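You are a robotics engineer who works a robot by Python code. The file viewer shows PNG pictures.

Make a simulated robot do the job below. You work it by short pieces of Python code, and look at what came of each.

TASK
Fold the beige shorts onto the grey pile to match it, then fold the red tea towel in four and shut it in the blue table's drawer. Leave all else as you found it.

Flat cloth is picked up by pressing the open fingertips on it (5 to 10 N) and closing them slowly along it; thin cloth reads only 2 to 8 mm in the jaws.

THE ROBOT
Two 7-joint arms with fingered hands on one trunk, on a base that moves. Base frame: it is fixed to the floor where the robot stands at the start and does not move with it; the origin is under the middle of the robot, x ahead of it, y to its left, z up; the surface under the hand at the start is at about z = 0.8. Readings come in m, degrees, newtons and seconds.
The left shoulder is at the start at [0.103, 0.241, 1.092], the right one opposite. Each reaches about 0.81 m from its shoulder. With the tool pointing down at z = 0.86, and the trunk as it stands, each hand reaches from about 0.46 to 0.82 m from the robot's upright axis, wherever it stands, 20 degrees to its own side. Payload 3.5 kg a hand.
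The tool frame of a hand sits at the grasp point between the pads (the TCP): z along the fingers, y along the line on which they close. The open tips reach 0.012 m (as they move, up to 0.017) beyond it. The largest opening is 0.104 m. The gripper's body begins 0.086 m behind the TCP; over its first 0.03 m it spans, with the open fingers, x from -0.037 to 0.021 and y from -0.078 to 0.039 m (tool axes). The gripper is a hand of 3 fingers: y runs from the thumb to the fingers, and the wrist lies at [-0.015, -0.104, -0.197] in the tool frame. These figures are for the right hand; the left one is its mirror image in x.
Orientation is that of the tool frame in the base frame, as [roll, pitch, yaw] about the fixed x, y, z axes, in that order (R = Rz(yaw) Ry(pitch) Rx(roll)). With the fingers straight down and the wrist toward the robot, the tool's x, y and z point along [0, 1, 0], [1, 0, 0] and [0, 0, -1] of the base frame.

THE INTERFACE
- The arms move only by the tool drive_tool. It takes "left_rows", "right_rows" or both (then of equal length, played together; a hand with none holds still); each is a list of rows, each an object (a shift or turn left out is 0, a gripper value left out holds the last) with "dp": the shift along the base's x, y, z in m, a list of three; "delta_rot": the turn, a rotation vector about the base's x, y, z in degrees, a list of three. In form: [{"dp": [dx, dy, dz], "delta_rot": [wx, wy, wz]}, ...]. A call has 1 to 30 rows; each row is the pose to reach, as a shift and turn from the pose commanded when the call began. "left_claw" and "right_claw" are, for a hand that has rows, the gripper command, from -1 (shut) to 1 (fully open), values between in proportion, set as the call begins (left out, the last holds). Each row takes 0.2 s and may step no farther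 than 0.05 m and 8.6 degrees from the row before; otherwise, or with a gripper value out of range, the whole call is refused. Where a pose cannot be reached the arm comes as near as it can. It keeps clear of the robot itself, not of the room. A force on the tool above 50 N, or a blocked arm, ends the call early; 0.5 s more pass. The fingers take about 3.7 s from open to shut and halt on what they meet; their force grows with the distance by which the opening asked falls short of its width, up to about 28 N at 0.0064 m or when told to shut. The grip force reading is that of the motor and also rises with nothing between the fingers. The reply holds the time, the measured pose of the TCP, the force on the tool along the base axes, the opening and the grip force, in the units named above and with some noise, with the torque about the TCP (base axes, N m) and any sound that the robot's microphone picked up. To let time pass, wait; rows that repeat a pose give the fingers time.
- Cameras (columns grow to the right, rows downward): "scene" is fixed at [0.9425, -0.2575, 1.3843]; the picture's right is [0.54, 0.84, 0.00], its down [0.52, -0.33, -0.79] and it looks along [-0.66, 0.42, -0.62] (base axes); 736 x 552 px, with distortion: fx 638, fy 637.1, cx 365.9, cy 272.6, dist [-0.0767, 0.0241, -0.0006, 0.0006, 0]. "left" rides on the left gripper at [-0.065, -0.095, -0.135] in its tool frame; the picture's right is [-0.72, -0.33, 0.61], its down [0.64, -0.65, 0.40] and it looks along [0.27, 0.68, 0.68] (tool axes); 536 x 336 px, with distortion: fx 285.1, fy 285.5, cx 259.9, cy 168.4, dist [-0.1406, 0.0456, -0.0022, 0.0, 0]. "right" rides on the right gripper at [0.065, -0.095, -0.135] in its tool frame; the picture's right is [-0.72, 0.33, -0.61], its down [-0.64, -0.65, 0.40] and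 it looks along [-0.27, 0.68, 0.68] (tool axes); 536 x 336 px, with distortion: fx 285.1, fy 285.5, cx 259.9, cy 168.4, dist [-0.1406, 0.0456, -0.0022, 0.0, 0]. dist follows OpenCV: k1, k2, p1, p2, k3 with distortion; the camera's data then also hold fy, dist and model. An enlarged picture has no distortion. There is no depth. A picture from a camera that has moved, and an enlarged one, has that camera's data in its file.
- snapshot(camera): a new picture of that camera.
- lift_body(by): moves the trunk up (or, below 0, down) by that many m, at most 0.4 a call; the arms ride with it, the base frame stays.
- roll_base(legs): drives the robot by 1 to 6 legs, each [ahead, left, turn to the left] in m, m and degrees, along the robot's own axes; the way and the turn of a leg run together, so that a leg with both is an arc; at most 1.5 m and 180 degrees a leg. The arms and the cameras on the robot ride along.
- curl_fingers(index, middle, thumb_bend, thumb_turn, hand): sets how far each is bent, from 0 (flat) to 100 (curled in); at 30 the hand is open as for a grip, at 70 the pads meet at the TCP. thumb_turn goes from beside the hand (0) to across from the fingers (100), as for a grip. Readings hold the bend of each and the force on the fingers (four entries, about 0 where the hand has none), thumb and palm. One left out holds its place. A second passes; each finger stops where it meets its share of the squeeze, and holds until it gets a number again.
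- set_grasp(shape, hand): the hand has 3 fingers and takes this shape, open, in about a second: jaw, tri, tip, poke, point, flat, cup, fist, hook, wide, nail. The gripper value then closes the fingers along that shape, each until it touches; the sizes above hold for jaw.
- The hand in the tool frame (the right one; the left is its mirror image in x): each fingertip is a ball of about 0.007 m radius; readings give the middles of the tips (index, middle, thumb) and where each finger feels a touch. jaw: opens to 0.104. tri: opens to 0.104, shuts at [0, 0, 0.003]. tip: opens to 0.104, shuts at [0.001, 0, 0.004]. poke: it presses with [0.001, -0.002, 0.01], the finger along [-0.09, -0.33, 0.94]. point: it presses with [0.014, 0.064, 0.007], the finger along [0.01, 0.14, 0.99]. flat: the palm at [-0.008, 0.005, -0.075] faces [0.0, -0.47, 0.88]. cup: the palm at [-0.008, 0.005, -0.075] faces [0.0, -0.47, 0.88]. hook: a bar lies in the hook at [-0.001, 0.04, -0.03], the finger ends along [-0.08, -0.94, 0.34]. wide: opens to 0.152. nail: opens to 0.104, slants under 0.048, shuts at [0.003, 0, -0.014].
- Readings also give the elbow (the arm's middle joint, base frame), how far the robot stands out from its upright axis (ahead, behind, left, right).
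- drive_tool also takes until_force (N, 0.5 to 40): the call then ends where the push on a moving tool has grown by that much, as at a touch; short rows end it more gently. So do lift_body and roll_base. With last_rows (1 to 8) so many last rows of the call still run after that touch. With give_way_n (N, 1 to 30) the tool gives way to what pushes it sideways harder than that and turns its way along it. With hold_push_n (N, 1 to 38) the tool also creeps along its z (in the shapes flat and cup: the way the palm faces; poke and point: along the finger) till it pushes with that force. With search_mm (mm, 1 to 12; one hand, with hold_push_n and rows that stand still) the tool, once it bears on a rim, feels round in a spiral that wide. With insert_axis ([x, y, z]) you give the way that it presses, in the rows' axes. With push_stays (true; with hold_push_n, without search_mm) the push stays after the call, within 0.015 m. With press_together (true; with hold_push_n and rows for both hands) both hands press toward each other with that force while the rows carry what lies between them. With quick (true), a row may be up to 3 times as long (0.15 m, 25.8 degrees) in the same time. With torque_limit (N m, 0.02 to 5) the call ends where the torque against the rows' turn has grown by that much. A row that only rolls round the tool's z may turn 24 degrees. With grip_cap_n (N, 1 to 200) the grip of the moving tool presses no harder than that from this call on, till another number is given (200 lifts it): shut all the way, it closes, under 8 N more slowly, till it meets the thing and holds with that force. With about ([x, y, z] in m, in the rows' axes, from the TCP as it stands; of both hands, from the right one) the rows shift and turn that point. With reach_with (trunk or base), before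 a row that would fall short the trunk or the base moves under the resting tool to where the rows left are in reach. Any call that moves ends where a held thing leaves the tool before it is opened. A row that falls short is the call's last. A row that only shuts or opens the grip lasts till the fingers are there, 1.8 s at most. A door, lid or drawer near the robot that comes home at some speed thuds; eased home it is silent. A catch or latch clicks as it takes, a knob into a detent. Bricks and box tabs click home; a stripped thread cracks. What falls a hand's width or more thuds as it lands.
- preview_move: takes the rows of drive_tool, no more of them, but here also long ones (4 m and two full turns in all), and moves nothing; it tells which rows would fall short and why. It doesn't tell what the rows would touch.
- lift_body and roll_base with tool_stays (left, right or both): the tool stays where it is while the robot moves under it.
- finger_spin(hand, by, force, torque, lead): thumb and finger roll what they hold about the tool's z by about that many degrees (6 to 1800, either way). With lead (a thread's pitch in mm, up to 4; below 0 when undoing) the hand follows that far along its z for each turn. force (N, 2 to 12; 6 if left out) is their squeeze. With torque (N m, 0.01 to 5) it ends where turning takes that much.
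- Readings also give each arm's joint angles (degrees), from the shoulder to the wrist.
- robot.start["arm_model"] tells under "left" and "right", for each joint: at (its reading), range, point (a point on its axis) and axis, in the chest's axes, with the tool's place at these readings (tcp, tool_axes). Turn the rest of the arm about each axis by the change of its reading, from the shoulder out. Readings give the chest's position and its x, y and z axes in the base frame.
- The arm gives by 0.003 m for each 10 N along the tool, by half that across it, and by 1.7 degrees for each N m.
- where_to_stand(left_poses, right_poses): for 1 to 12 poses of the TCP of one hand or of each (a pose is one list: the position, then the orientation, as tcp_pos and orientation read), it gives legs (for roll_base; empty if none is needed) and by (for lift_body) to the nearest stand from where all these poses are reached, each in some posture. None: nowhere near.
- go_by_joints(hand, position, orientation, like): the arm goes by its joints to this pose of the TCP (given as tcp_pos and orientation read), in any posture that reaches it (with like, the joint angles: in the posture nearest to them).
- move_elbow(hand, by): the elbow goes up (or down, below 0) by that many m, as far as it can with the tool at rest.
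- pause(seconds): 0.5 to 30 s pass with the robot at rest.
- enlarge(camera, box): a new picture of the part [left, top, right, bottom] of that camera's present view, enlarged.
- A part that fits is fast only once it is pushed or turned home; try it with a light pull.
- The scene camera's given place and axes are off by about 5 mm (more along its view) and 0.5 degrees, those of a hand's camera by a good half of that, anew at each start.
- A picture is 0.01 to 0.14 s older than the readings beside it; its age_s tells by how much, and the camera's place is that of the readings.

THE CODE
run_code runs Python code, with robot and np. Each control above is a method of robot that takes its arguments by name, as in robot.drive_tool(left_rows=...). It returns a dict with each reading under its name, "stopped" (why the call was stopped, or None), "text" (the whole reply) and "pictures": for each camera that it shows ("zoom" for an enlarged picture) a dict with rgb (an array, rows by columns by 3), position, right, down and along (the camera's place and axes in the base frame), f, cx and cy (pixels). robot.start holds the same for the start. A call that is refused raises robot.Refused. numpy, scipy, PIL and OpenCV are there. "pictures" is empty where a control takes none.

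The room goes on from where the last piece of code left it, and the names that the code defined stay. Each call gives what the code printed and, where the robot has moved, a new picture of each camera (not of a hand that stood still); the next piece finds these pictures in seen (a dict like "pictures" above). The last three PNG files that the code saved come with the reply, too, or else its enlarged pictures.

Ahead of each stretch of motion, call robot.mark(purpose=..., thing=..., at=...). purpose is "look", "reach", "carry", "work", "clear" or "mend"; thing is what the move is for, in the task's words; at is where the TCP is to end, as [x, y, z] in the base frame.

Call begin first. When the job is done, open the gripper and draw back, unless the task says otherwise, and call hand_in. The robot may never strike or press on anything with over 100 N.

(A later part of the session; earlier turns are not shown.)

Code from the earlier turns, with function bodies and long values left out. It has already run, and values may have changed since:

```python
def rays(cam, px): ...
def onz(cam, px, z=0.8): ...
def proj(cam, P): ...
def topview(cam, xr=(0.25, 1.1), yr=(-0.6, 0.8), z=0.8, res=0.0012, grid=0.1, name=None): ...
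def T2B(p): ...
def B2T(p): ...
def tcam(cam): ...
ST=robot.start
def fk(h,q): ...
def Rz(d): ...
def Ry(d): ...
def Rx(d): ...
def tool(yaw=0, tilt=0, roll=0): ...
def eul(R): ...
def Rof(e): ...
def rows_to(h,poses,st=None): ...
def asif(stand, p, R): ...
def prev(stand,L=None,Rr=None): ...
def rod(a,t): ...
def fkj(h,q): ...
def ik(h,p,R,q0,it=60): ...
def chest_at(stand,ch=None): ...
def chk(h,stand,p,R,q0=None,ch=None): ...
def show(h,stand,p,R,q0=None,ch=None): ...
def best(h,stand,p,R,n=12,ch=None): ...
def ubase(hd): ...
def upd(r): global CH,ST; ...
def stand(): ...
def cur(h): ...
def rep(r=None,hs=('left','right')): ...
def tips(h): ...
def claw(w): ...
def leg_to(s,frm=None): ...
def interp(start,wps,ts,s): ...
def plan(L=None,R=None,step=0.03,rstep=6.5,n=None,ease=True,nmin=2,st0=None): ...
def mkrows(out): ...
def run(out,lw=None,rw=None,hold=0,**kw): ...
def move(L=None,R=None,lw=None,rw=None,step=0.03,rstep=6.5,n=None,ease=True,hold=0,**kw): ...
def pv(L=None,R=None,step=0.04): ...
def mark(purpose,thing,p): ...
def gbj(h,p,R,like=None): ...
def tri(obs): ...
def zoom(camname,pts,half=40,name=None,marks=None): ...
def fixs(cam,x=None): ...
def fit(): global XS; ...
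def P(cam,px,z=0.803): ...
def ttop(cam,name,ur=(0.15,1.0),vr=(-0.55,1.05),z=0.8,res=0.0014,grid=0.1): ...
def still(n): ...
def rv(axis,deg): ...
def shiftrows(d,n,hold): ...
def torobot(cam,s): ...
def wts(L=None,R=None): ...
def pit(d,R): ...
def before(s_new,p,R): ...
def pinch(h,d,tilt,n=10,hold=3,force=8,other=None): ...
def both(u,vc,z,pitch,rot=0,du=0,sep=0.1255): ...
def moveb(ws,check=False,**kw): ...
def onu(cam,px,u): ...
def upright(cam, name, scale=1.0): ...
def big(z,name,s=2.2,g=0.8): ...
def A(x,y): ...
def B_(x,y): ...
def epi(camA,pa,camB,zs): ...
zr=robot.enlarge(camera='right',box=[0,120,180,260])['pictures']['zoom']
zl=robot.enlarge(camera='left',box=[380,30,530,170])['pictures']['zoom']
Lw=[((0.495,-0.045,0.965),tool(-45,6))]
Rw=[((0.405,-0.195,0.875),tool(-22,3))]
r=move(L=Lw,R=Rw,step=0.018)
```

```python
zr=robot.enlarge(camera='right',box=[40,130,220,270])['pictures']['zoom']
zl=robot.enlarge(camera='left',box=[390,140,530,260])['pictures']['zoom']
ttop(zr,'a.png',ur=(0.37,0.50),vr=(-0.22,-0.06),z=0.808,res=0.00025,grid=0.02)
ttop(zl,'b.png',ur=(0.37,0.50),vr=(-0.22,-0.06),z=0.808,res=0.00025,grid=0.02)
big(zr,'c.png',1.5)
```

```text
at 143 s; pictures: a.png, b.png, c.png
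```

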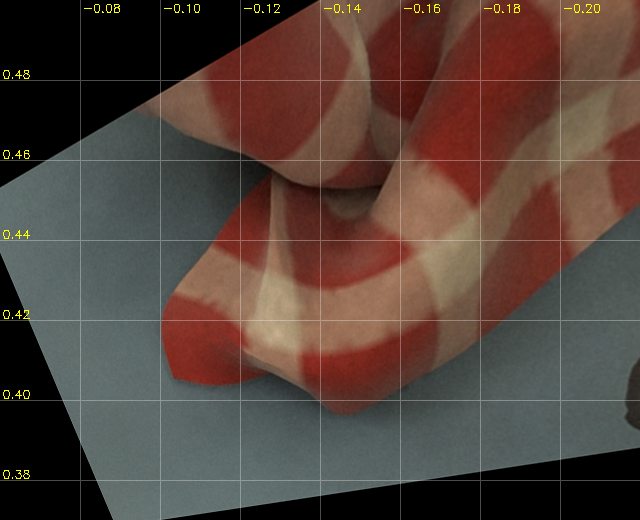

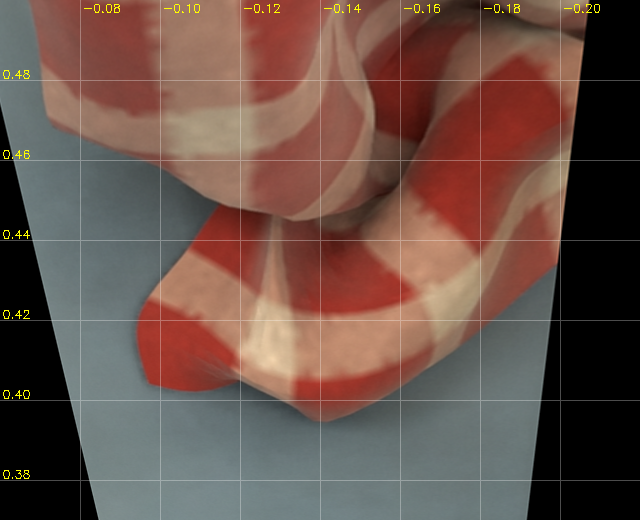

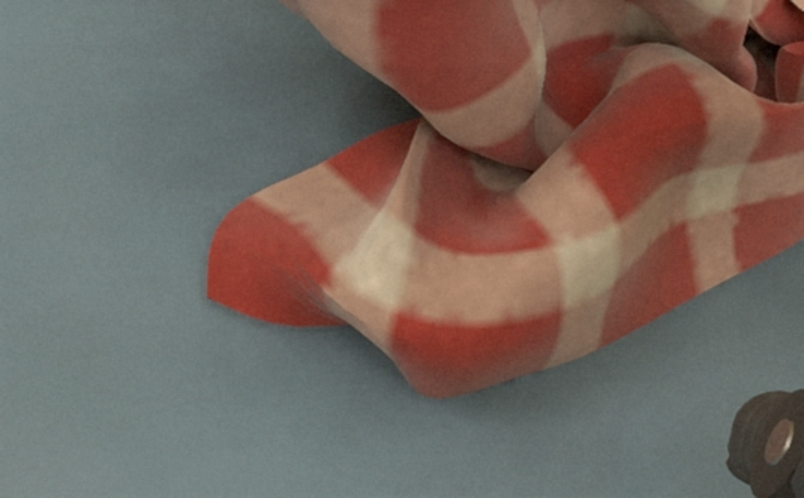

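```python
G2=np.array([0.407,-0.109,0.818])
for yaw,roll in [(-35,0),(-25,0),(-30,-10),(-30,10),(-15,0)]:
    R2=tool(yaw,3,roll); print(yaw,roll,np.round(R2[:,2],2)); show('right',stand(),G2,R2,ST['right_joint angles'])
    pv(None,[((0.405,-0.125,0.86),R2),(G2,R2)])
```

```text
-35 0 [ 0.04 -0.03 -1.  ]
r (-0.1115, -0.1621, 0.5) [ 0.41 -0.11  0.82] err 0.000 mg 14 [ 101.   -9. -105.   83.   59. -101.  128.] elb [ 0.29 -0.33  1.08] wr [ 0.3  -0.06  1.01]
6 every row is in reach
-25 0 [ 0.05 -0.02 -1.  ]
r (-0.1115, -0.1621, 0.5) [ 0.41 -0.11  0.82] err 0.000 mg 17 [ 100.   -5. -103.   89.   53.  -98.  121.] elb [ 0.29 -0.35  1.07] wr [ 0.3  -0.07  1.01]
5 every row is in reach
-30 -10 [-0.04 -0.18 -0.98]
r (-0.1115, -0.1621, 0.5) [ 0.41 -0.11  0.82] err 0.000 mg 9 [ 103.  -14. -107.   74.   63. -101.  116.] elb [ 0.28 -0.3   1.08] wr [ 0.32 -0.04  1.01]
6 every row is in reach
-30 10 [ 0.13  0.12 -0.98]
r (-0.1115, -0.1621, 0.5) [ 0.41 -0.11  0.82] err 0.000 mg 14 [  94.   -0.  -98.   95.   43. -101.  130.] elb [ 0.29 -0.37  1.04] wr [ 0.28 -0.09  1.  ]
6 every row is in reach
-15 0 [ 0.05 -0.01 -1.  ]
r (-0.1115, -0.1621, 0.5) [ 0.41 -0.11  0.82] err 0.000 mg 20 [  98.   -1. -101.   94.   47.  -95.  113.] elb [ 0.29 -0.37  1.06] wr [ 0.29 -0.09  1.01]
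5 every row is in reach
at 143 s; pictures: scene
```

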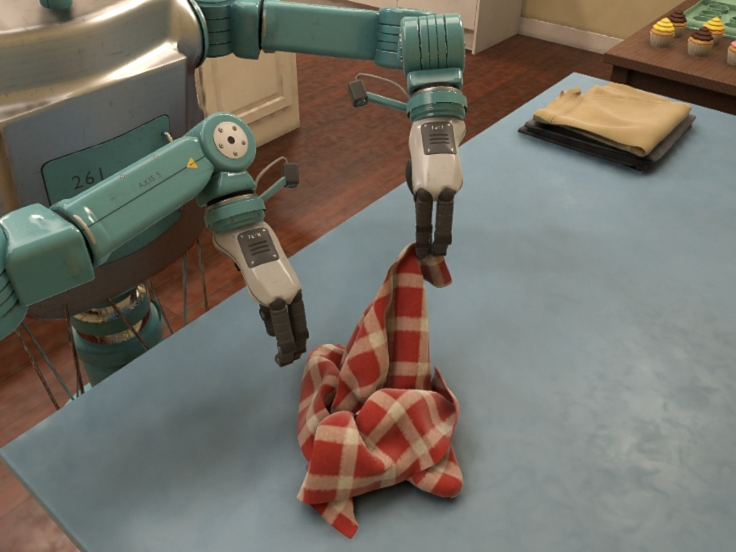

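```python
G2=np.array([0.407,-0.110,0.817]); R2=tool(-32,3)
mark('reach','red tea towel',G2)
r=move(R=[((0.403,-0.125,0.855),R2),(G2,R2)],rw=0.029,step=0.02); rep(r,['right'])
r=upd(robot.drive_tool(right_rows=still(7),hold_push_n=6)); rep(r,['right']); print(tips('right'))
z2=zoom('right',(0.407,-0.11,0.81),110); z1=zoom('left',(0.407,-0.11,0.81),70)
```

```text
{"right joints allow a turn about the tool's z of": [50.0, -190.0]}
t 144.7 stand (-0.1115, -0.1621, 0.5) chest [ 0.084 -0.002  1.1  ]
  right [ 0.4066 -0.1099  0.8169] y [ 0.84 -0.53  0.05] z [ 0.05 -0.02 -1.  ] F [-0.1 -0.2  0.6] open 0.03 gf 0.0 q [93, -6, -96, 85, 47, -107, 121]
{'left_mean force': [-0.13, -0.45, -0.17], 'right_mean force': [0.03, -0.2, 4.98], 'right_touch': [None, None, [0.0027, -0.0254, 0.0121]], "right joints allow a turn about the tool's z of": [50.0, -190.0]}
t 146.6 stand (-0.1115, -0.1621, 0.5) chest [ 0.083 -0.002  1.1  ]
  right [ 0.4072 -0.1098  0.8137] y [ 0.84 -0.53  0.05] z [ 0.04 -0.02 -1.  ] F [-0.3 -0.2  6.8] open 0.0281 gf 0.1 q [92, -6, -96, 84, 46, -106, 121]
[[ 0.4275 -0.1162  0.8107]
 [ 0.4196 -0.1314  0.8105]
 [ 0.3885 -0.0977  0.81  ]]
at 147 s; pictures: scene, right, 217_zoom.png, 219_zoom.png
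```

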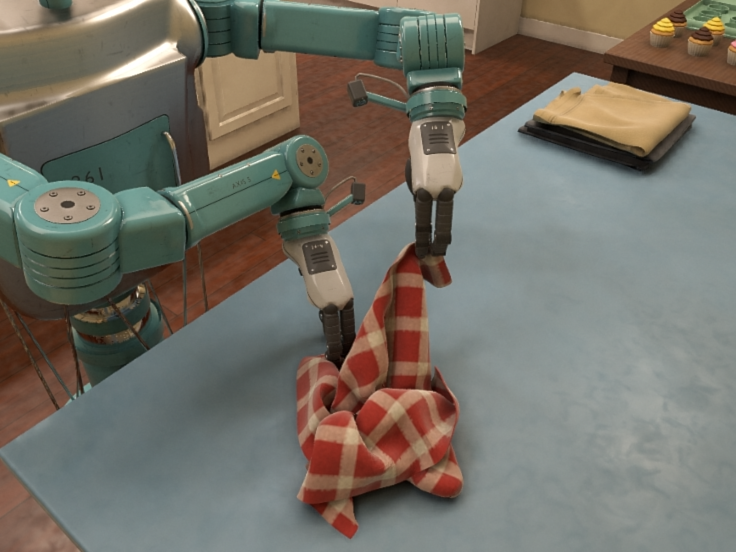

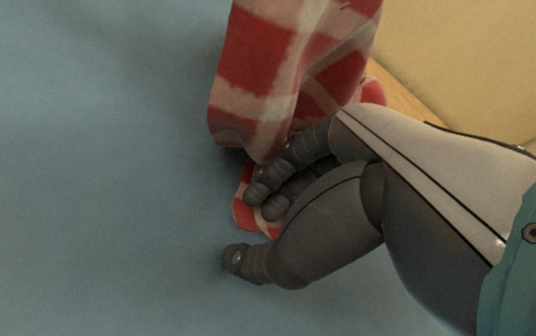

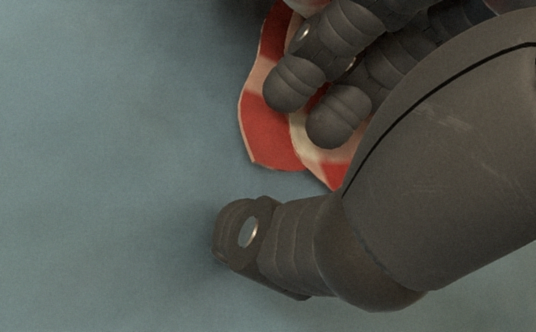

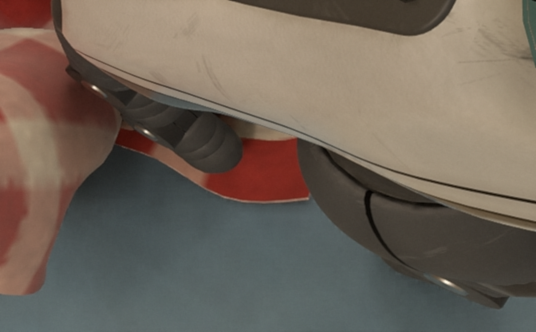

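```python
p,R=cur('right'); d=R[:,1].copy(); d[2]=0
R2=tool(-32,4)
out={'right':[(p+[0,0,0.008],R2),(p+[0,0,0.01]+d*0.008,R2),(p+[0,0,0.006]+d*0.013,R2),(p+[0,0,0.001]+d*0.013,R2)]}
r=run(out)
r=upd(robot.drive_tool(right_rows=still(5),hold_push_n=6)); rep(r,['right']); print(tips('right'))
z2=zoom('right',(0.415,-0.115,0.81),110)
r=upd(robot.drive_tool(right_rows=pinch('right',d*0.010,3,n=6,hold=3),right_claw=-1,hold_push_n=6)); rep(r,['right']); print(tips('right'))
z2=zoom('right',(0.415,-0.115,0.81),110)
```

```text
{'left_mean force': [-0.04, -0.23, 0.18], 'right_mean force': [-0.17, 0.79, 5.91], 'right_touch': [None, None, [0.004, -0.0253, 0.0121]], "right joints allow a turn about the tool's z of": [50.0, -180.0]}
t 149.3 stand (-0.1115, -0.1621, 0.5) chest [ 0.084 -0.002  1.1  ]
  right [ 0.4186 -0.1168  0.8139] y [ 0.85 -0.53  0.07] z [ 0.06 -0.04 -1.  ] F [0.8 1.1 5.8] open 0.03 gf 0.0 q [93, -5, -96, 84, 45, -106, 120]
[[ 0.439  -0.1231  0.8114]
 [ 0.4312 -0.1384  0.8113]
 [ 0.3991 -0.1049  0.8101]]
{'left_mean force': [-0.09, -0.32, 0.13], 'right_mean force': [-0.02, 0.33, 6.06], "right joints allow a turn about the tool's z of": [50.0, -180.0]}
t 151.7 stand (-0.1115, -0.1621, 0.5) chest [ 0.084 -0.002  1.1  ]
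  right [ 0.4272 -0.1225  0.8135] y [ 0.85 -0.52  0.12] z [ 0.1  -0.07 -0.99] F [0.8 0.8 3.6] open 0.0 gf 28.6 q [93, -6, -98, 83, 43, -106, 119]
[[ 0.4313 -0.1178  0.8102]
 [ 0.4197 -0.1304  0.8111]
 [ 0.4235 -0.1217  0.8099]]
at 152 s; pictures: scene, right, 224_zoom.png, 227_zoom.png
```

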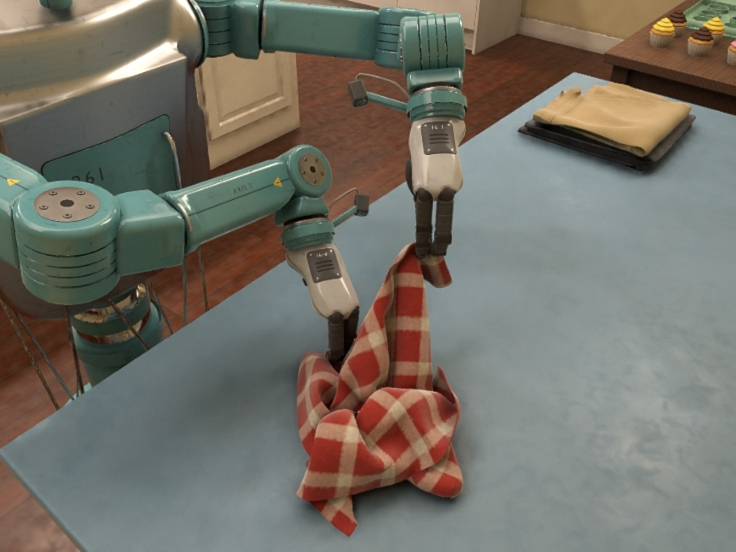

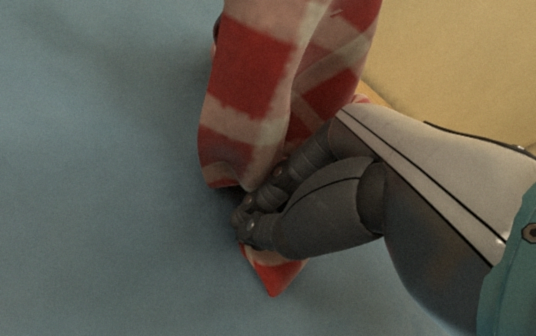

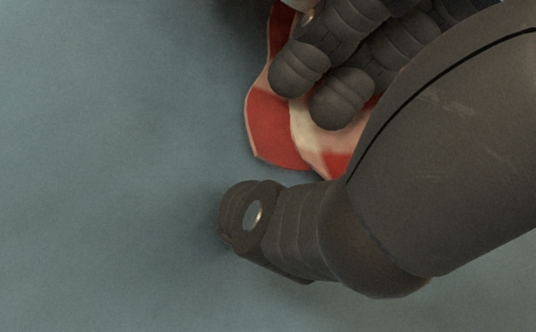

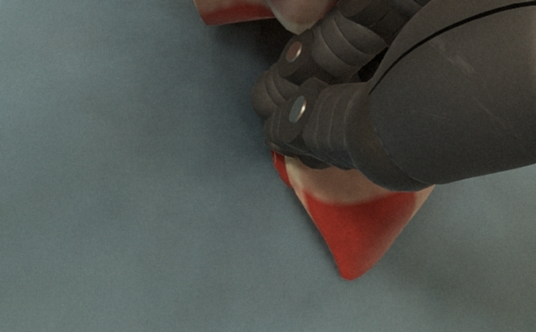

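```python
mark('work','red tea towel',(0.42,-0.3,0.95))
r=move(R=[((0.42,-0.135,0.845),tool(-25,6)),((0.41,-0.18,0.87),tool(-10,6))],step=0.018); rep(r,['right'])
z2=zoom('right',tips('right').mean(0),110); z1=zoom('left',tips('right').mean(0),70)
```

```text
{"right joints allow a turn about the tool's z of": [80.0, -240.0]}
t 153.8 stand (-0.1116, -0.1621, 0.5) chest [ 0.084 -0.002  1.1  ]
  right [ 0.4096 -0.1795  0.8682] y [ 0.98 -0.18  0.11] z [ 0.11 -0.02 -0.99] F [ 0.5 -0.2  0. ] open 0.0 gf 3.3 q [100, 15, -96, 112, 44, -99, 107]
at 154 s; pictures: scene, right, 231_zoom.png, 233_zoom.png
```

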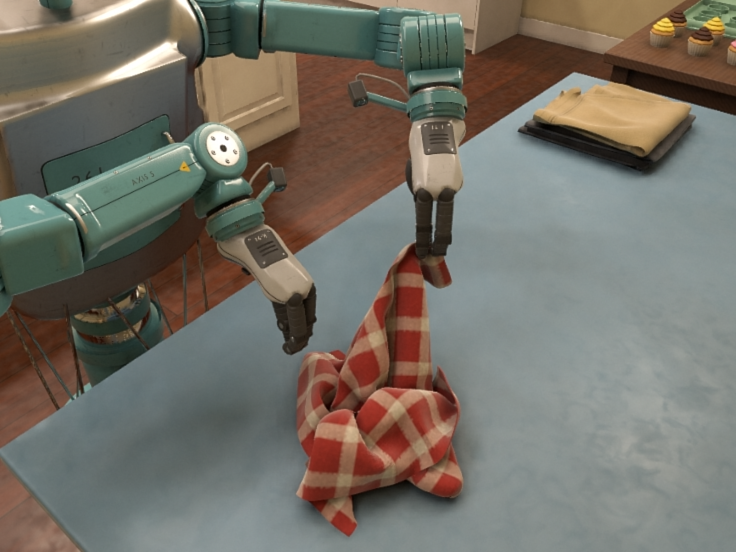

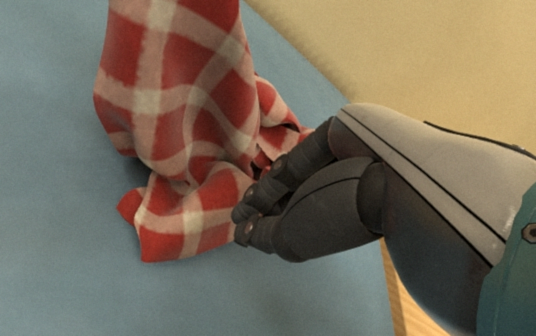

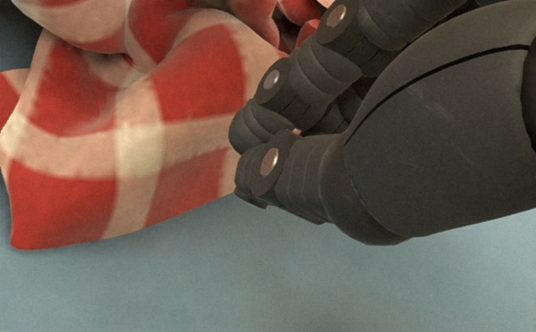

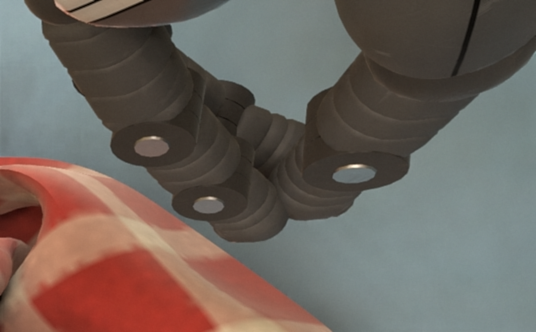

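```python
zr=robot.enlarge(camera='right',box=[80,140,280,290])['pictures']['zoom']
zl=robot.enlarge(camera='left',box=[390,140,530,260])['pictures']['zoom']
ttop(zr,'a.png',ur=(0.37,0.52),vr=(-0.24,-0.07),z=0.808,res=0.00025,grid=0.02)
ttop(zl,'b.png',ur=(0.37,0.52),vr=(-0.24,-0.07),z=0.808,res=0.00025,grid=0.02)
z3=zoom('scene',(0.43,-0.14,0.82),60); big(z3,'c.png',1.2)
```

```text
at 155 s; pictures: a.png, b.png, c.png
```

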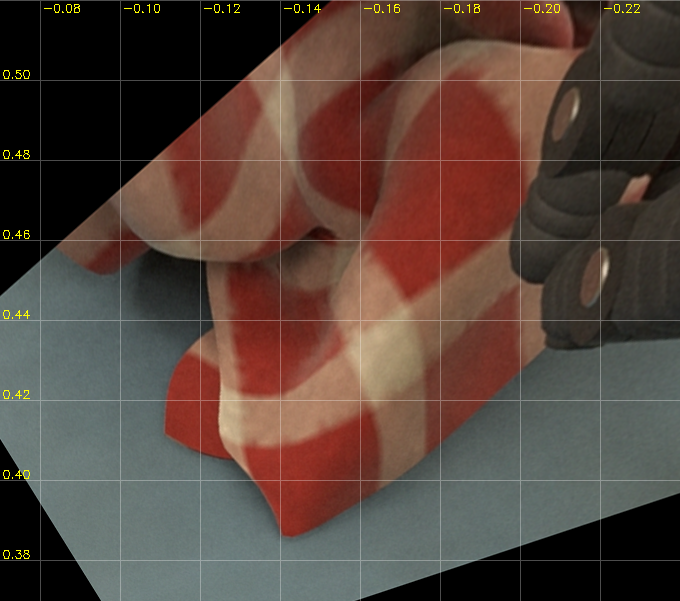

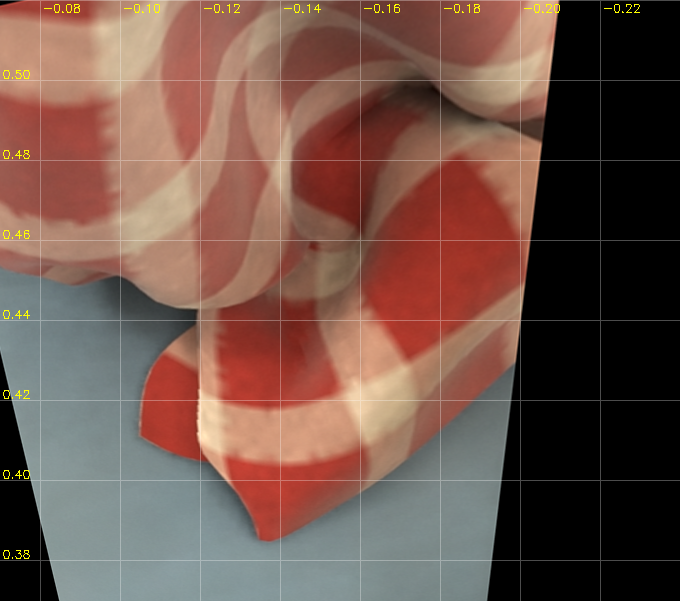

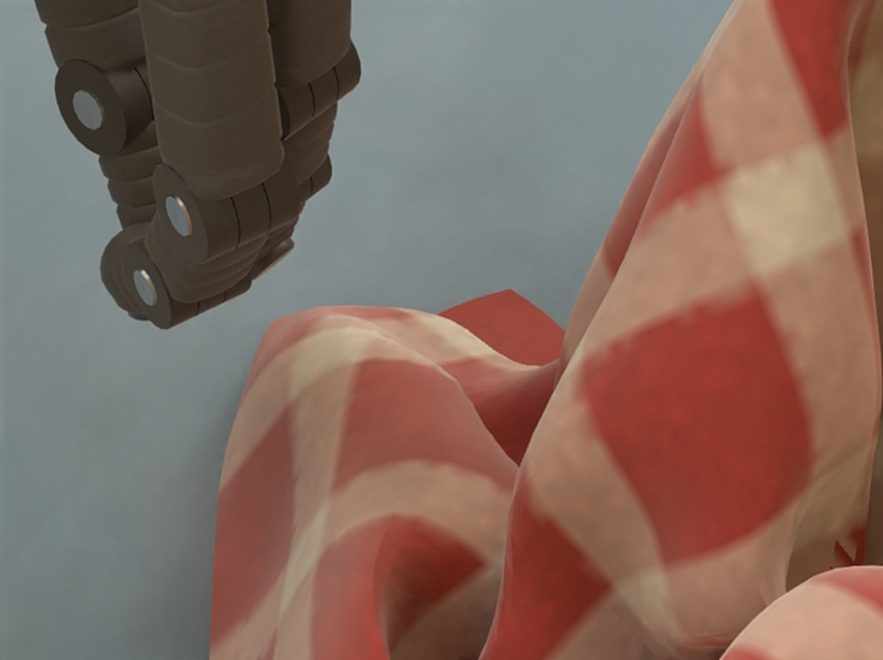

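```python
mark('mend','red tea towel',(0.47,-0.12,0.9))
Lw=[((0.50,-0.04,1.10),pit(20,tool(-42,4))),((0.50,-0.04,1.235),pit(40,tool(-40,2)))]
Rw=[((0.40,-0.225,0.895),tool(10,18)),((0.39,-0.26,0.92),tool(25,30))]
pv(Lw,Rw)
r=move(L=Lw,R=Rw,rw=0.06,step=0.025); rep(r)
```

```text
10 every row is in reach
{"left joints allow a turn about the tool's z of": [110.0, -180.0], "right joints allow a turn about the tool's z of": [80.0, -60.0]}
t 157.9 stand (-0.1115, -0.1621, 0.5) chest [ 0.084 -0.002  1.1  ]
  left [ 0.5003 -0.0405  1.2354] y [ 0.56 -0.64  0.52] z [ 0.66 -0.02 -0.75] F [-2.   0.4  0.9] open 0.0 gf 27.9 q [117, 39, -60, 102, 62, -68, 16]
  right [ 0.3895 -0.2613  0.9202] y [0.79 0.37 0.49] z [ 0.45  0.21 -0.87] F [ 1.  -0.8  0.8] open 0.0588 gf 0.1 q [104, 54, -105, 142, 10, -63, 88]
at 158 s; pictures: scene, right, left
```

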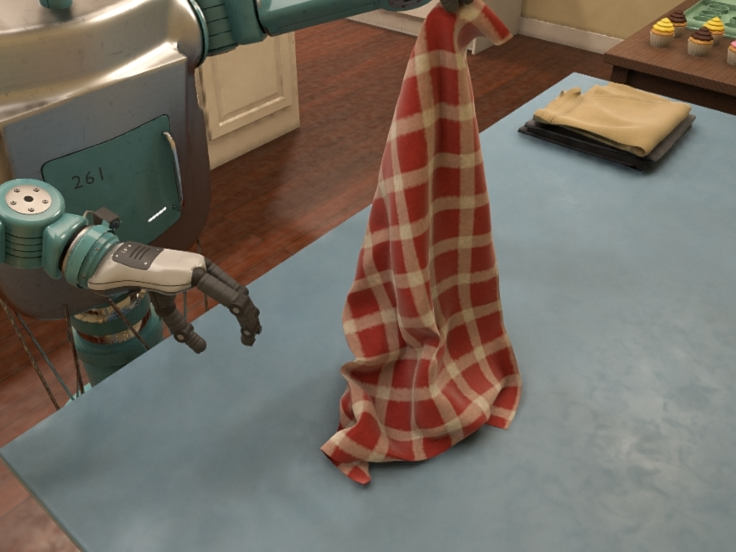

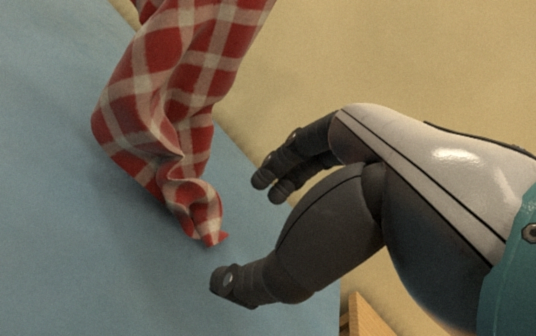

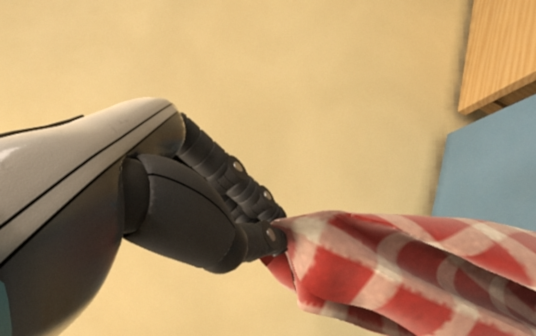

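```python
z1=robot.enlarge(camera='scene',box=[290,250,560,500])['pictures']['zoom']; big(z1,'a.png',1.5)
z2=robot.enlarge(camera='scene',box=[330,0,560,260])['pictures']['zoom']; big(z2,'b.png',1.5)
zr=robot.enlarge(camera='right',box=[60,0,320,260])['pictures']['zoom']; upright(zr,'c.png',2)
```

```text
at 162 s; pictures: a.png, b.png, c.png
```

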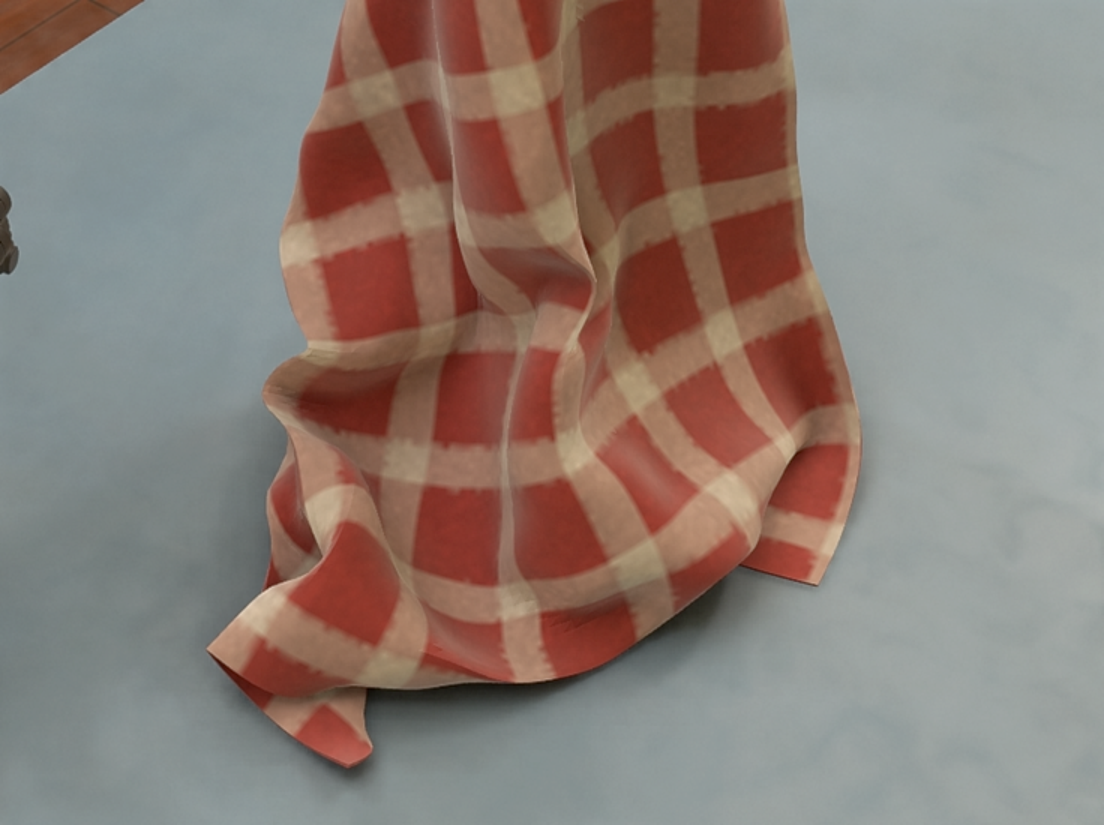

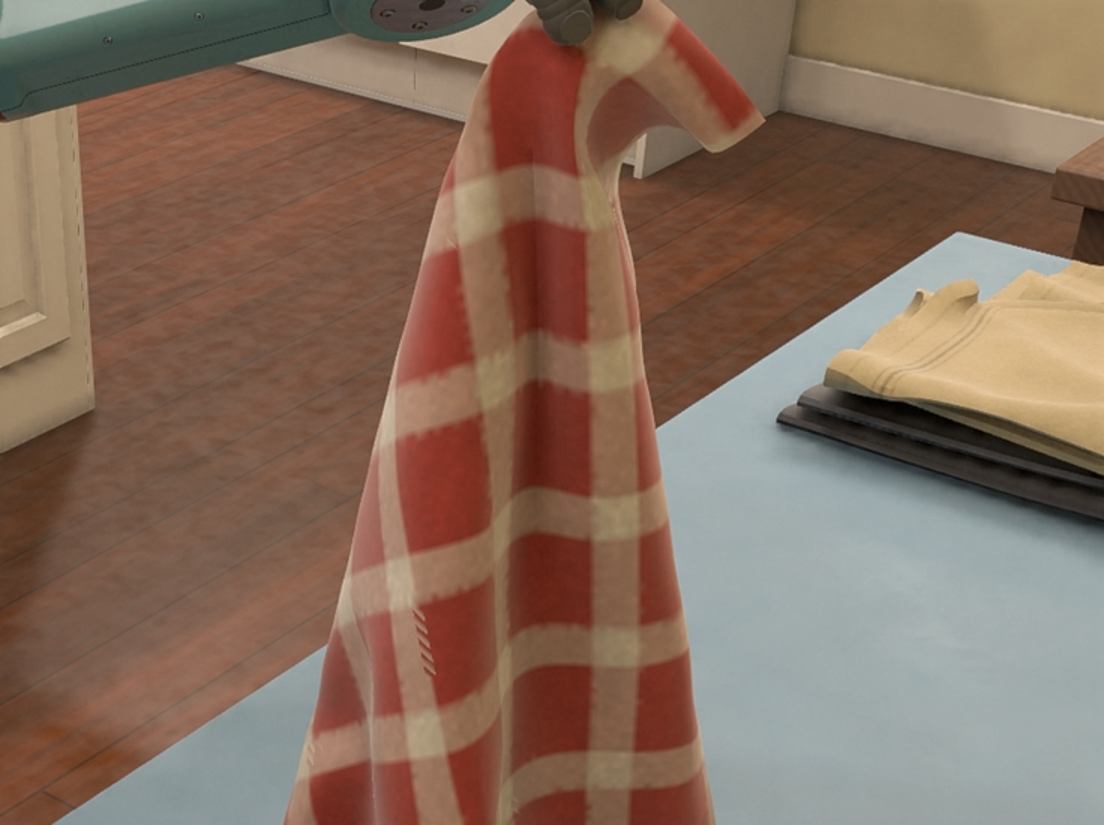

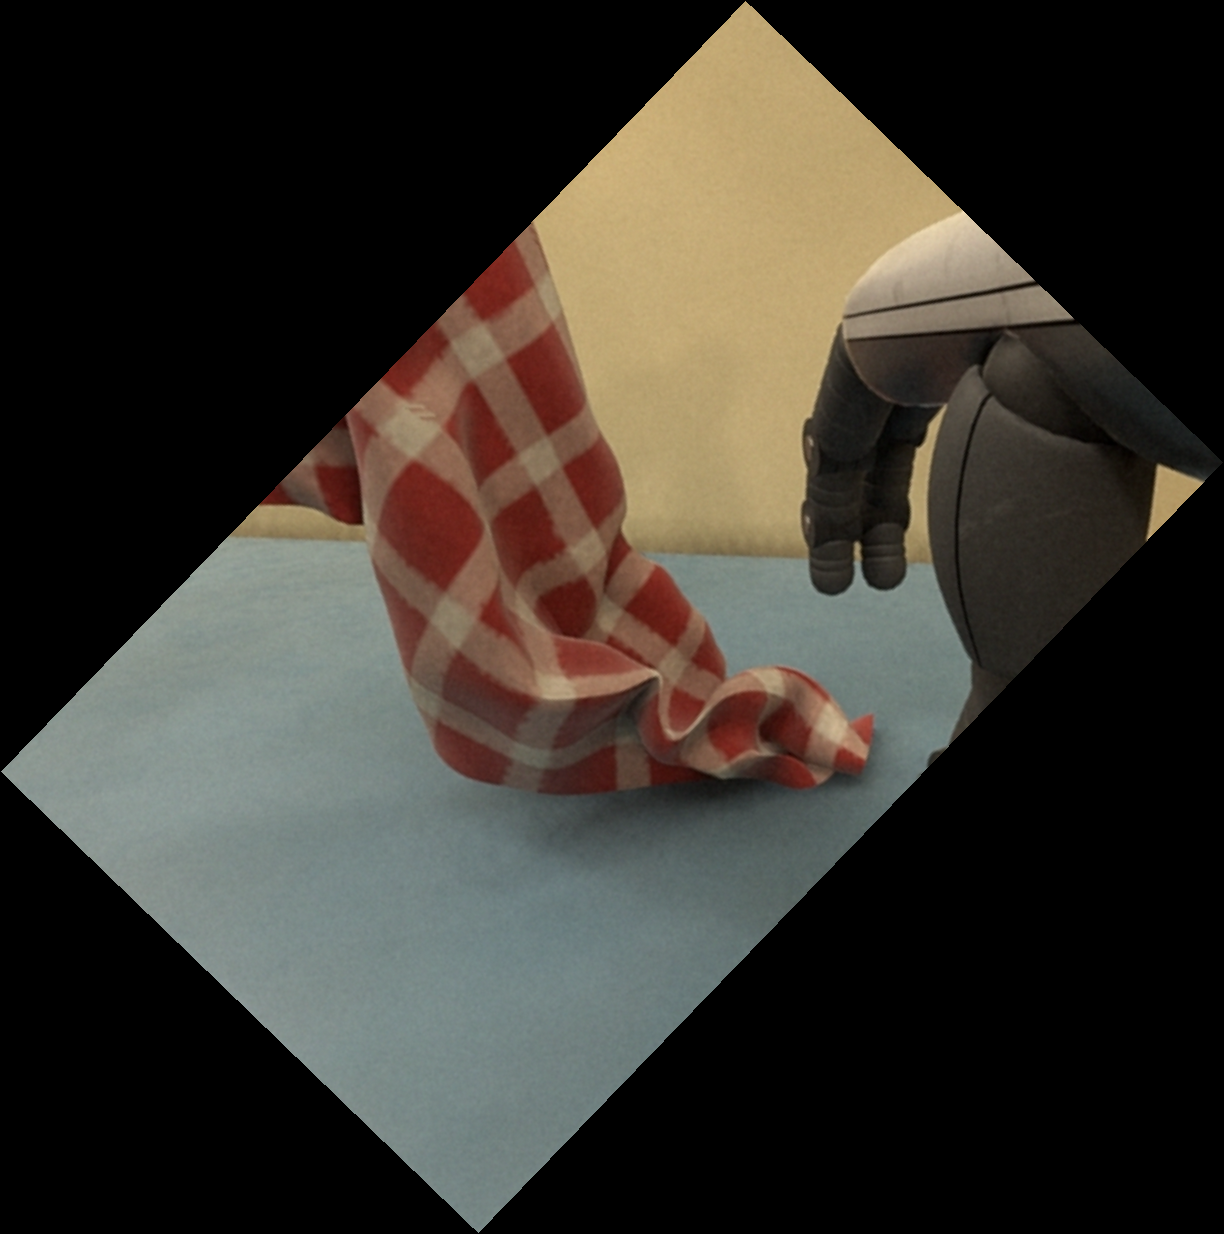

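```python
mark('reach','red tea towel',(0.44,0.0,0.92))
r=upd(robot.roll_base(legs=[leg_to((-0.21,0.02,0))],tool_stays='left')); rep(r)
zr=robot.enlarge(camera='right',box=[60,0,360,300])['pictures']['zoom']; upright(zr,'c.png',2)
```

```text
t 166.3 stand (-0.2073, 0.019, -0.3) chest [ 0.082 -0.002  1.1  ]
  left [ 0.5018 -0.0437  1.235 ] y [ 0.56 -0.65  0.52] z [ 0.67 -0.02 -0.75] F [-1.3  0.8  0.9] open 0.0 gf 28.1 q [121, 2, -67, 59, 51, -58, 13]
  right [ 0.291  -0.0855  0.92  ] y [0.79 0.36 0.49] z [ 0.45  0.2  -0.87] F [ 0.5 -1.4  1.3] open 0.0588 gf 0.0 q [104, 54, -105, 142, 10, -63, 89]
at 166 s; pictures: scene, right, c.png
```

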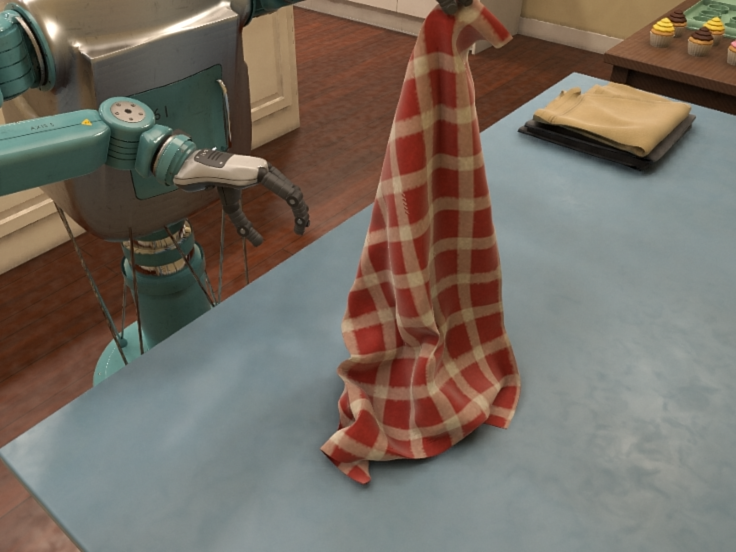

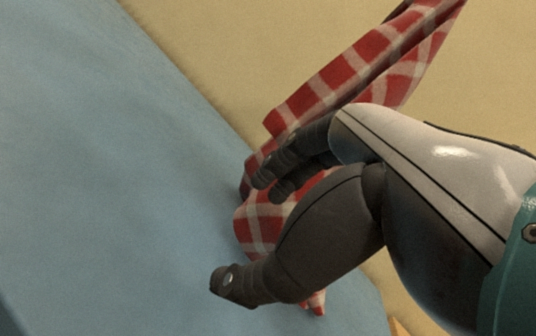

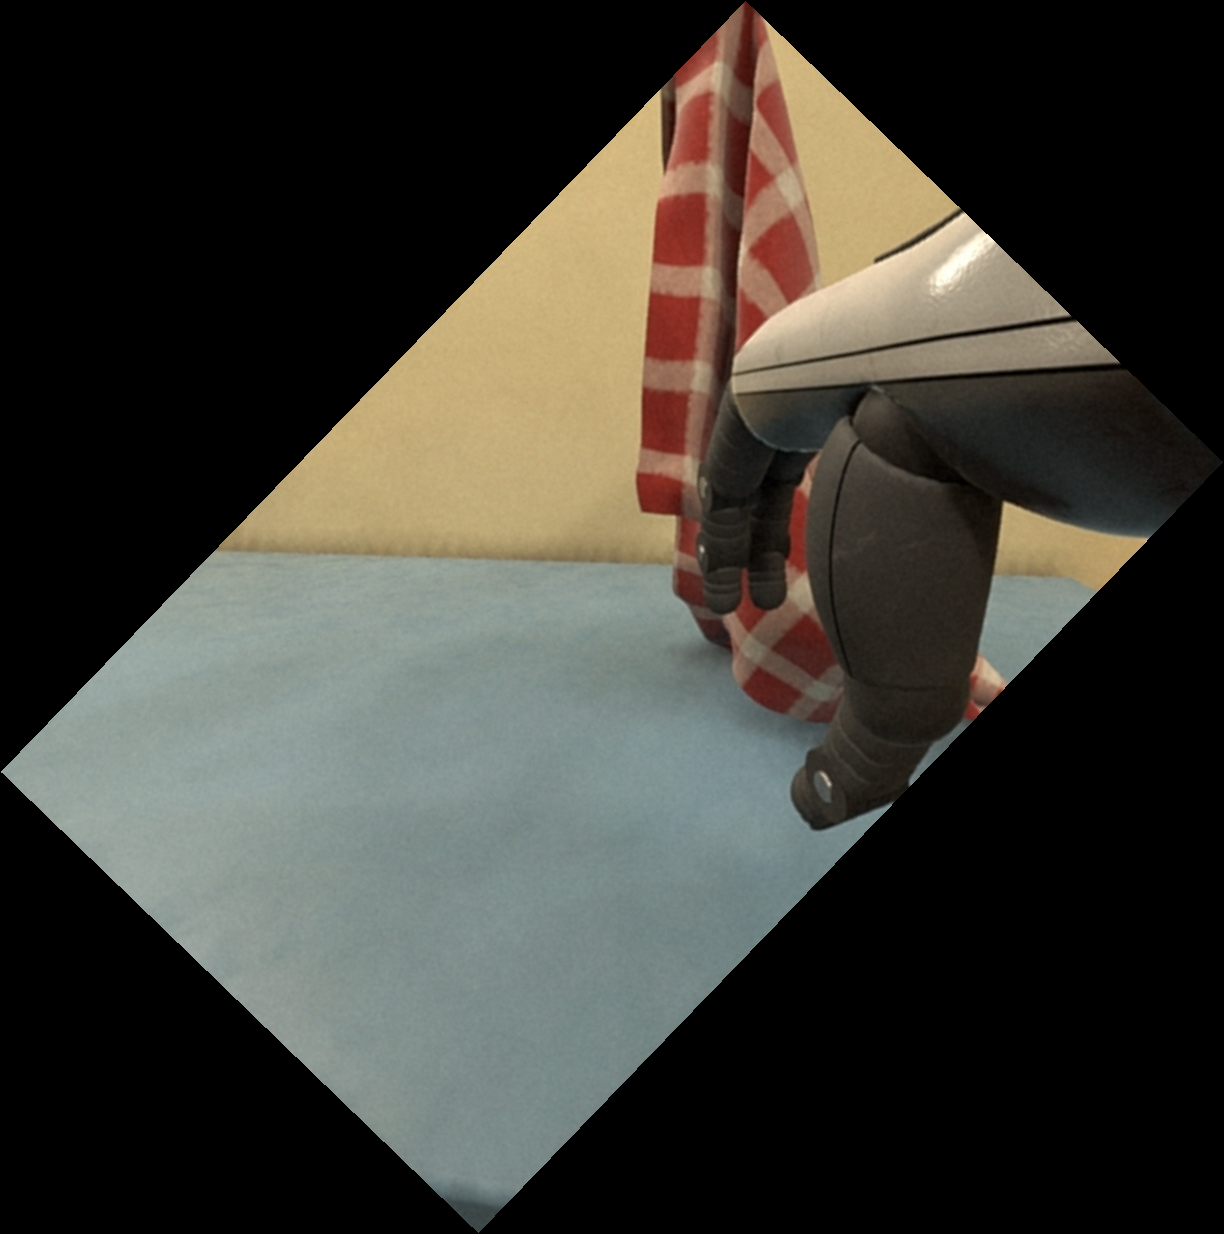

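```python
import glob
fs=sorted(glob.glob('/workdir/runs/start0/*')); print(fs[-14:])
Rn=seen['right']
zz=robot.enlarge(camera='right',box=[225,60,385,190])['pictures']['zoom']; big(zz,'a.png',1.6)
cam_prev=dict(Rn); Q=Rz(0.8)
pc=B2T(Rn['position'])-cur('right')[0]
cam_prev['position']=T2B(np.array([0.3895,-0.2613,0.9202])+Q@pc)
for k in ('right','down','along'): cam_prev[k]=Q@np.array(Rn[k])
for px in [(131,0),(122,-12),(112,-25),(140,22)]:
    print(px,tri([(cam_prev,px),(Rn,(262,122))]),tri([(cam_prev,px),(Rn,(272,137))]))
print(B2T(Rn['position']))
for u in (0.46,0.5,0.54,0.58): print(u,onu(Rn,[[262,122],[272,137],[300,85],[372,28]],u))
```

```text
['/workdir/runs/start0/a.png', '/workdir/runs/start0/b.png', '/workdir/runs/start0/c.png', '/workdir/runs/start0/now.json', '/workdir/runs/start0/pics', '/workdir/runs/start0/printed.txt', '/workdir/runs/start0/top_left.png', '/workdir/runs/start0/top_right.png', '/workdir/runs/start0/top_scene.png']
(131, 0) (array([0.4716, 0.0013, 0.9433]), [0.0007, 0.0007]) (array([ 0.4466, -0.0259,  0.9458]), [0.003, 0.003])
(122, -12) (array([ 0.449 , -0.0046,  0.9478]), [0.002, 0.002]) (array([ 0.4276, -0.0297,  0.9498]), [0.0041, 0.0041])
(112, -25) (array([ 0.428 , -0.0101,  0.952 ]), [0.0032, 0.0032]) (array([ 0.4097, -0.0333,  0.9535]), [0.005, 0.005])
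(140, 22) (array([0.5097, 0.0109, 0.9318]), [0.0054, 0.0054]) (array([ 0.4788, -0.0197,  0.9357]), [0.0022, 0.0022])
[ 0.1296 -0.0888  0.9911]
0.46 [[ 0.46   -0.0017  0.9442]
 [ 0.46   -0.0233  0.9408]
 [ 0.46   -0.003   1.0059]
 [ 0.46   -0.015   1.1053]]
0.5 [[ 0.5     0.0088  0.9386]
 [ 0.5    -0.0154  0.9347]
 [ 0.5     0.0074  1.0077]
 [ 0.5    -0.006   1.1191]]
0.54 [[ 0.54    0.0194  0.9329]
 [ 0.54   -0.0074  0.9286]
 [ 0.54    0.0178  1.0095]
 [ 0.54    0.0029  1.1329]]
0.58 [[0.58   0.0299 0.9272]
 [0.58   0.0005 0.9225]
 [0.58   0.0282 1.0113]
 [0.58   0.0119 1.1468]]
at 167 s; pictures: a.png
```

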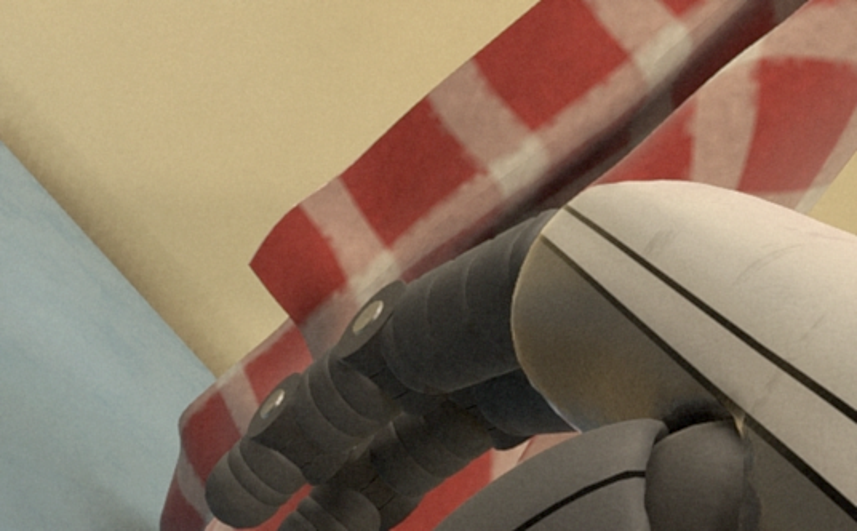

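```python
def shake(head=0,down=0,roll=0):
    z=np.array([1,0,0.]); x=np.array([0,0,1.]); R=np.stack([x,np.cross(z,x),z],1)
    return Rz(head)@Ry(down)@Rx(roll)@R
s=stand(); b=np.array([s[0],s[1],0])
for head in (-10,10,30):
  for roll in (0,-25):
    R=shake(head,15,roll); print(head,roll,'x',np.round(R[:,0],2)); 
    show('right',s,b+[0.57,-0.08,0.95],R,ST['right_joint angles']); show('right',s,b+[0.68,0.0,0.95],R,ST['right_joint angles'])
Rl=cur('left')[1]
for a in (30,50,70): show('left',s,b+[0.69,0.04,1.25],Rz(a)@Rl,ST['left_joint angles'])
```

```text
-10 0 x [ 0.25 -0.04  0.97]
r (-0.2073, 0.019, -0.3) [ 0.36 -0.06  0.95] err 0.000 mg 3 [  37.  -20.  -43.   95.  -80. -101.  137.] elb [ 0.02 -0.1   0.85] wr [0.19 0.08 0.99]
r (-0.2073, 0.019, -0.3) [0.47 0.02 0.95] err 0.049 mg 0 [  73.  -23.  -55.   40.  -44. -104.  168.] elb [ 0.13 -0.08  0.98] wr [0.32 0.12 0.97]
-10 -25 x [0.3  0.38 0.88]
r (-0.2073, 0.019, -0.3) [ 0.36 -0.06  0.95] err 0.000 mg 10 [ 34. -13. -47.  97. -86. -93. 121.] elb [ 0.02 -0.14  0.83] wr [0.18 0.06 0.95]
r (-0.2073, 0.019, -0.3) [0.47 0.02 0.95] err 0.007 mg 0 [ 66. -23. -57.  46. -60. -99. 146.] elb [ 0.12 -0.08  0.95] wr [0.29 0.14 0.94]
10 0 x [0.25 0.04 0.97]
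r (-0.2073, 0.019, -0.3) [ 0.36 -0.06  0.95] err 0.000 mg 13 [ 30. -10. -43. 114. -65. -87. 126.] elb [-0.   -0.15  0.82] wr [0.15 0.01 0.99]
r (-0.2073, 0.019, -0.3) [0.47 0.02 0.95] err 0.000 mg 7 [ 55. -16. -46.  75. -54. -87. 146.] elb [ 0.1  -0.12  0.9 ] wr [0.26 0.09 0.99]
10 -25 x [0.16 0.46 0.88]
r (-0.2073, 0.019, -0.3) [ 0.36 -0.06  0.95] err 0.000 mg 24 [ 30.   1. -48. 114. -70. -79. 117.] elb [-0.   -0.21  0.81] wr [ 0.15 -0.01  0.95]
r (-0.2073, 0.019, -0.3) [0.47 0.02 0.95] err 0.000 mg 14 [ 54.  -9. -54.  77. -61. -81. 134.] elb [ 0.1  -0.15  0.88] wr [0.26 0.07 0.95]
30 0 x [0.22 0.13 0.97]
r (-0.2073, 0.019, -0.3) [ 0.36 -0.06  0.95] err 0.000 mg 17 [ 28.   4. -38. 127. -40. -77. 119.] elb [-0.01 -0.23  0.81] wr [ 0.14 -0.07  0.99]
r (-0.2073, 0.019, -0.3) [0.47 0.02 0.95] err 0.000 mg 18 [ 49.  -5. -42.  93. -39. -71. 132.] elb [ 0.08 -0.18  0.87] wr [0.25 0.01 0.99]
30 -25 x [-0.01  0.48  0.88]
r (-0.2073, 0.019, -0.3) [ 0.36 -0.06  0.95] err 0.000 mg 19 [ 32.  19. -48. 125. -47. -67. 119.] elb [ 0.01 -0.3   0.83] wr [ 0.14 -0.09  0.95]
r (-0.2073, 0.019, -0.3) [0.47 0.02 0.95] err 0.000 mg 26 [ 49.   3. -50.  92. -48. -60. 127.] elb [ 0.09 -0.22  0.86] wr [ 0.25 -0.01  0.95]
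l (-0.2073, 0.019, -0.3) [0.48 0.06 1.25] err 0.000 mg 29 [127.   6. -75.  68.  39. -83.  36.] elb [0.17 0.26 1.23] wr [0.28 0.04 1.35]
l (-0.2073, 0.019, -0.3) [0.48 0.06 1.25] err 0.000 mg 14 [131.  -9. -81.  45.  34. -92.  42.] elb [0.15 0.18 1.24] wr [ 0.3  -0.03  1.35]
l (-0.2073, 0.019, -0.3) [0.48 0.06 1.25] err 0.070 mg 5 [ 131.  -18.  -81.   22.   25. -100.   44.] elb [0.14 0.13 1.23] wr [ 0.34 -0.02  1.35]
at 167 s; pictures: none, as the robot has not moved
```

```python
Lw=[(b+[0.67,0.10,1.26],Rz(50)@Rl)]; Rw=[(b+[0.53,-0.09,0.96],shake(30,18,-25))]
pv(Lw,Rw)
r=move(L=Lw,R=Rw,step=0.03); rep(r)
r=upd(robot.roll_base(legs=[leg_to((-0.58,0.20,0))])); rep(r)
```

```text
14 every row is in reach
{"left joints allow a turn about the tool's z of": [70.0, -50.0], "right joints allow a turn about the tool's z of": [70.0, -180.0]}
t 170.5 stand (-0.2073, 0.0191, -0.3) chest [ 0.082 -0.002  1.1  ]
  left [0.4627 0.1185 1.2607] y [0.85 0.01 0.52] z [ 0.44  0.5  -0.74] F [-0.  -0.1  0.9] open 0.0 gf 28.0 q [130, 5, -77, 65, 34, -99, 42]
  right [ 0.3226 -0.0711  0.9601] y [ 0.56 -0.72  0.4 ] z [ 0.83  0.47 -0.31] F [ 1.6 -2.2  1.2] open 0.0588 gf 0.0 q [69, 35, -88, 135, -33, -100, 143]
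t 173.3 stand (-0.5723, 0.1924, 0.3) chest [0.081 0.003 1.1  ]
  left [0.0955 0.3017 1.2604] y [0.85 0.02 0.52] z [ 0.44  0.5  -0.74] F [-0.2  0.6  1. ] open 0.0 gf 28.0 q [130, 5, -77, 66, 34, -99, 42]
  right [-0.0432  0.1103  0.9604] y [ 0.57 -0.72  0.4 ] z [ 0.82  0.48 -0.31] F [ 2.4 -2.4  1.8] open 0.0588 gf 0.0 q [69, 36, -88, 135, -33, -100, 143]
at 173 s; pictures: scene, right, left
```

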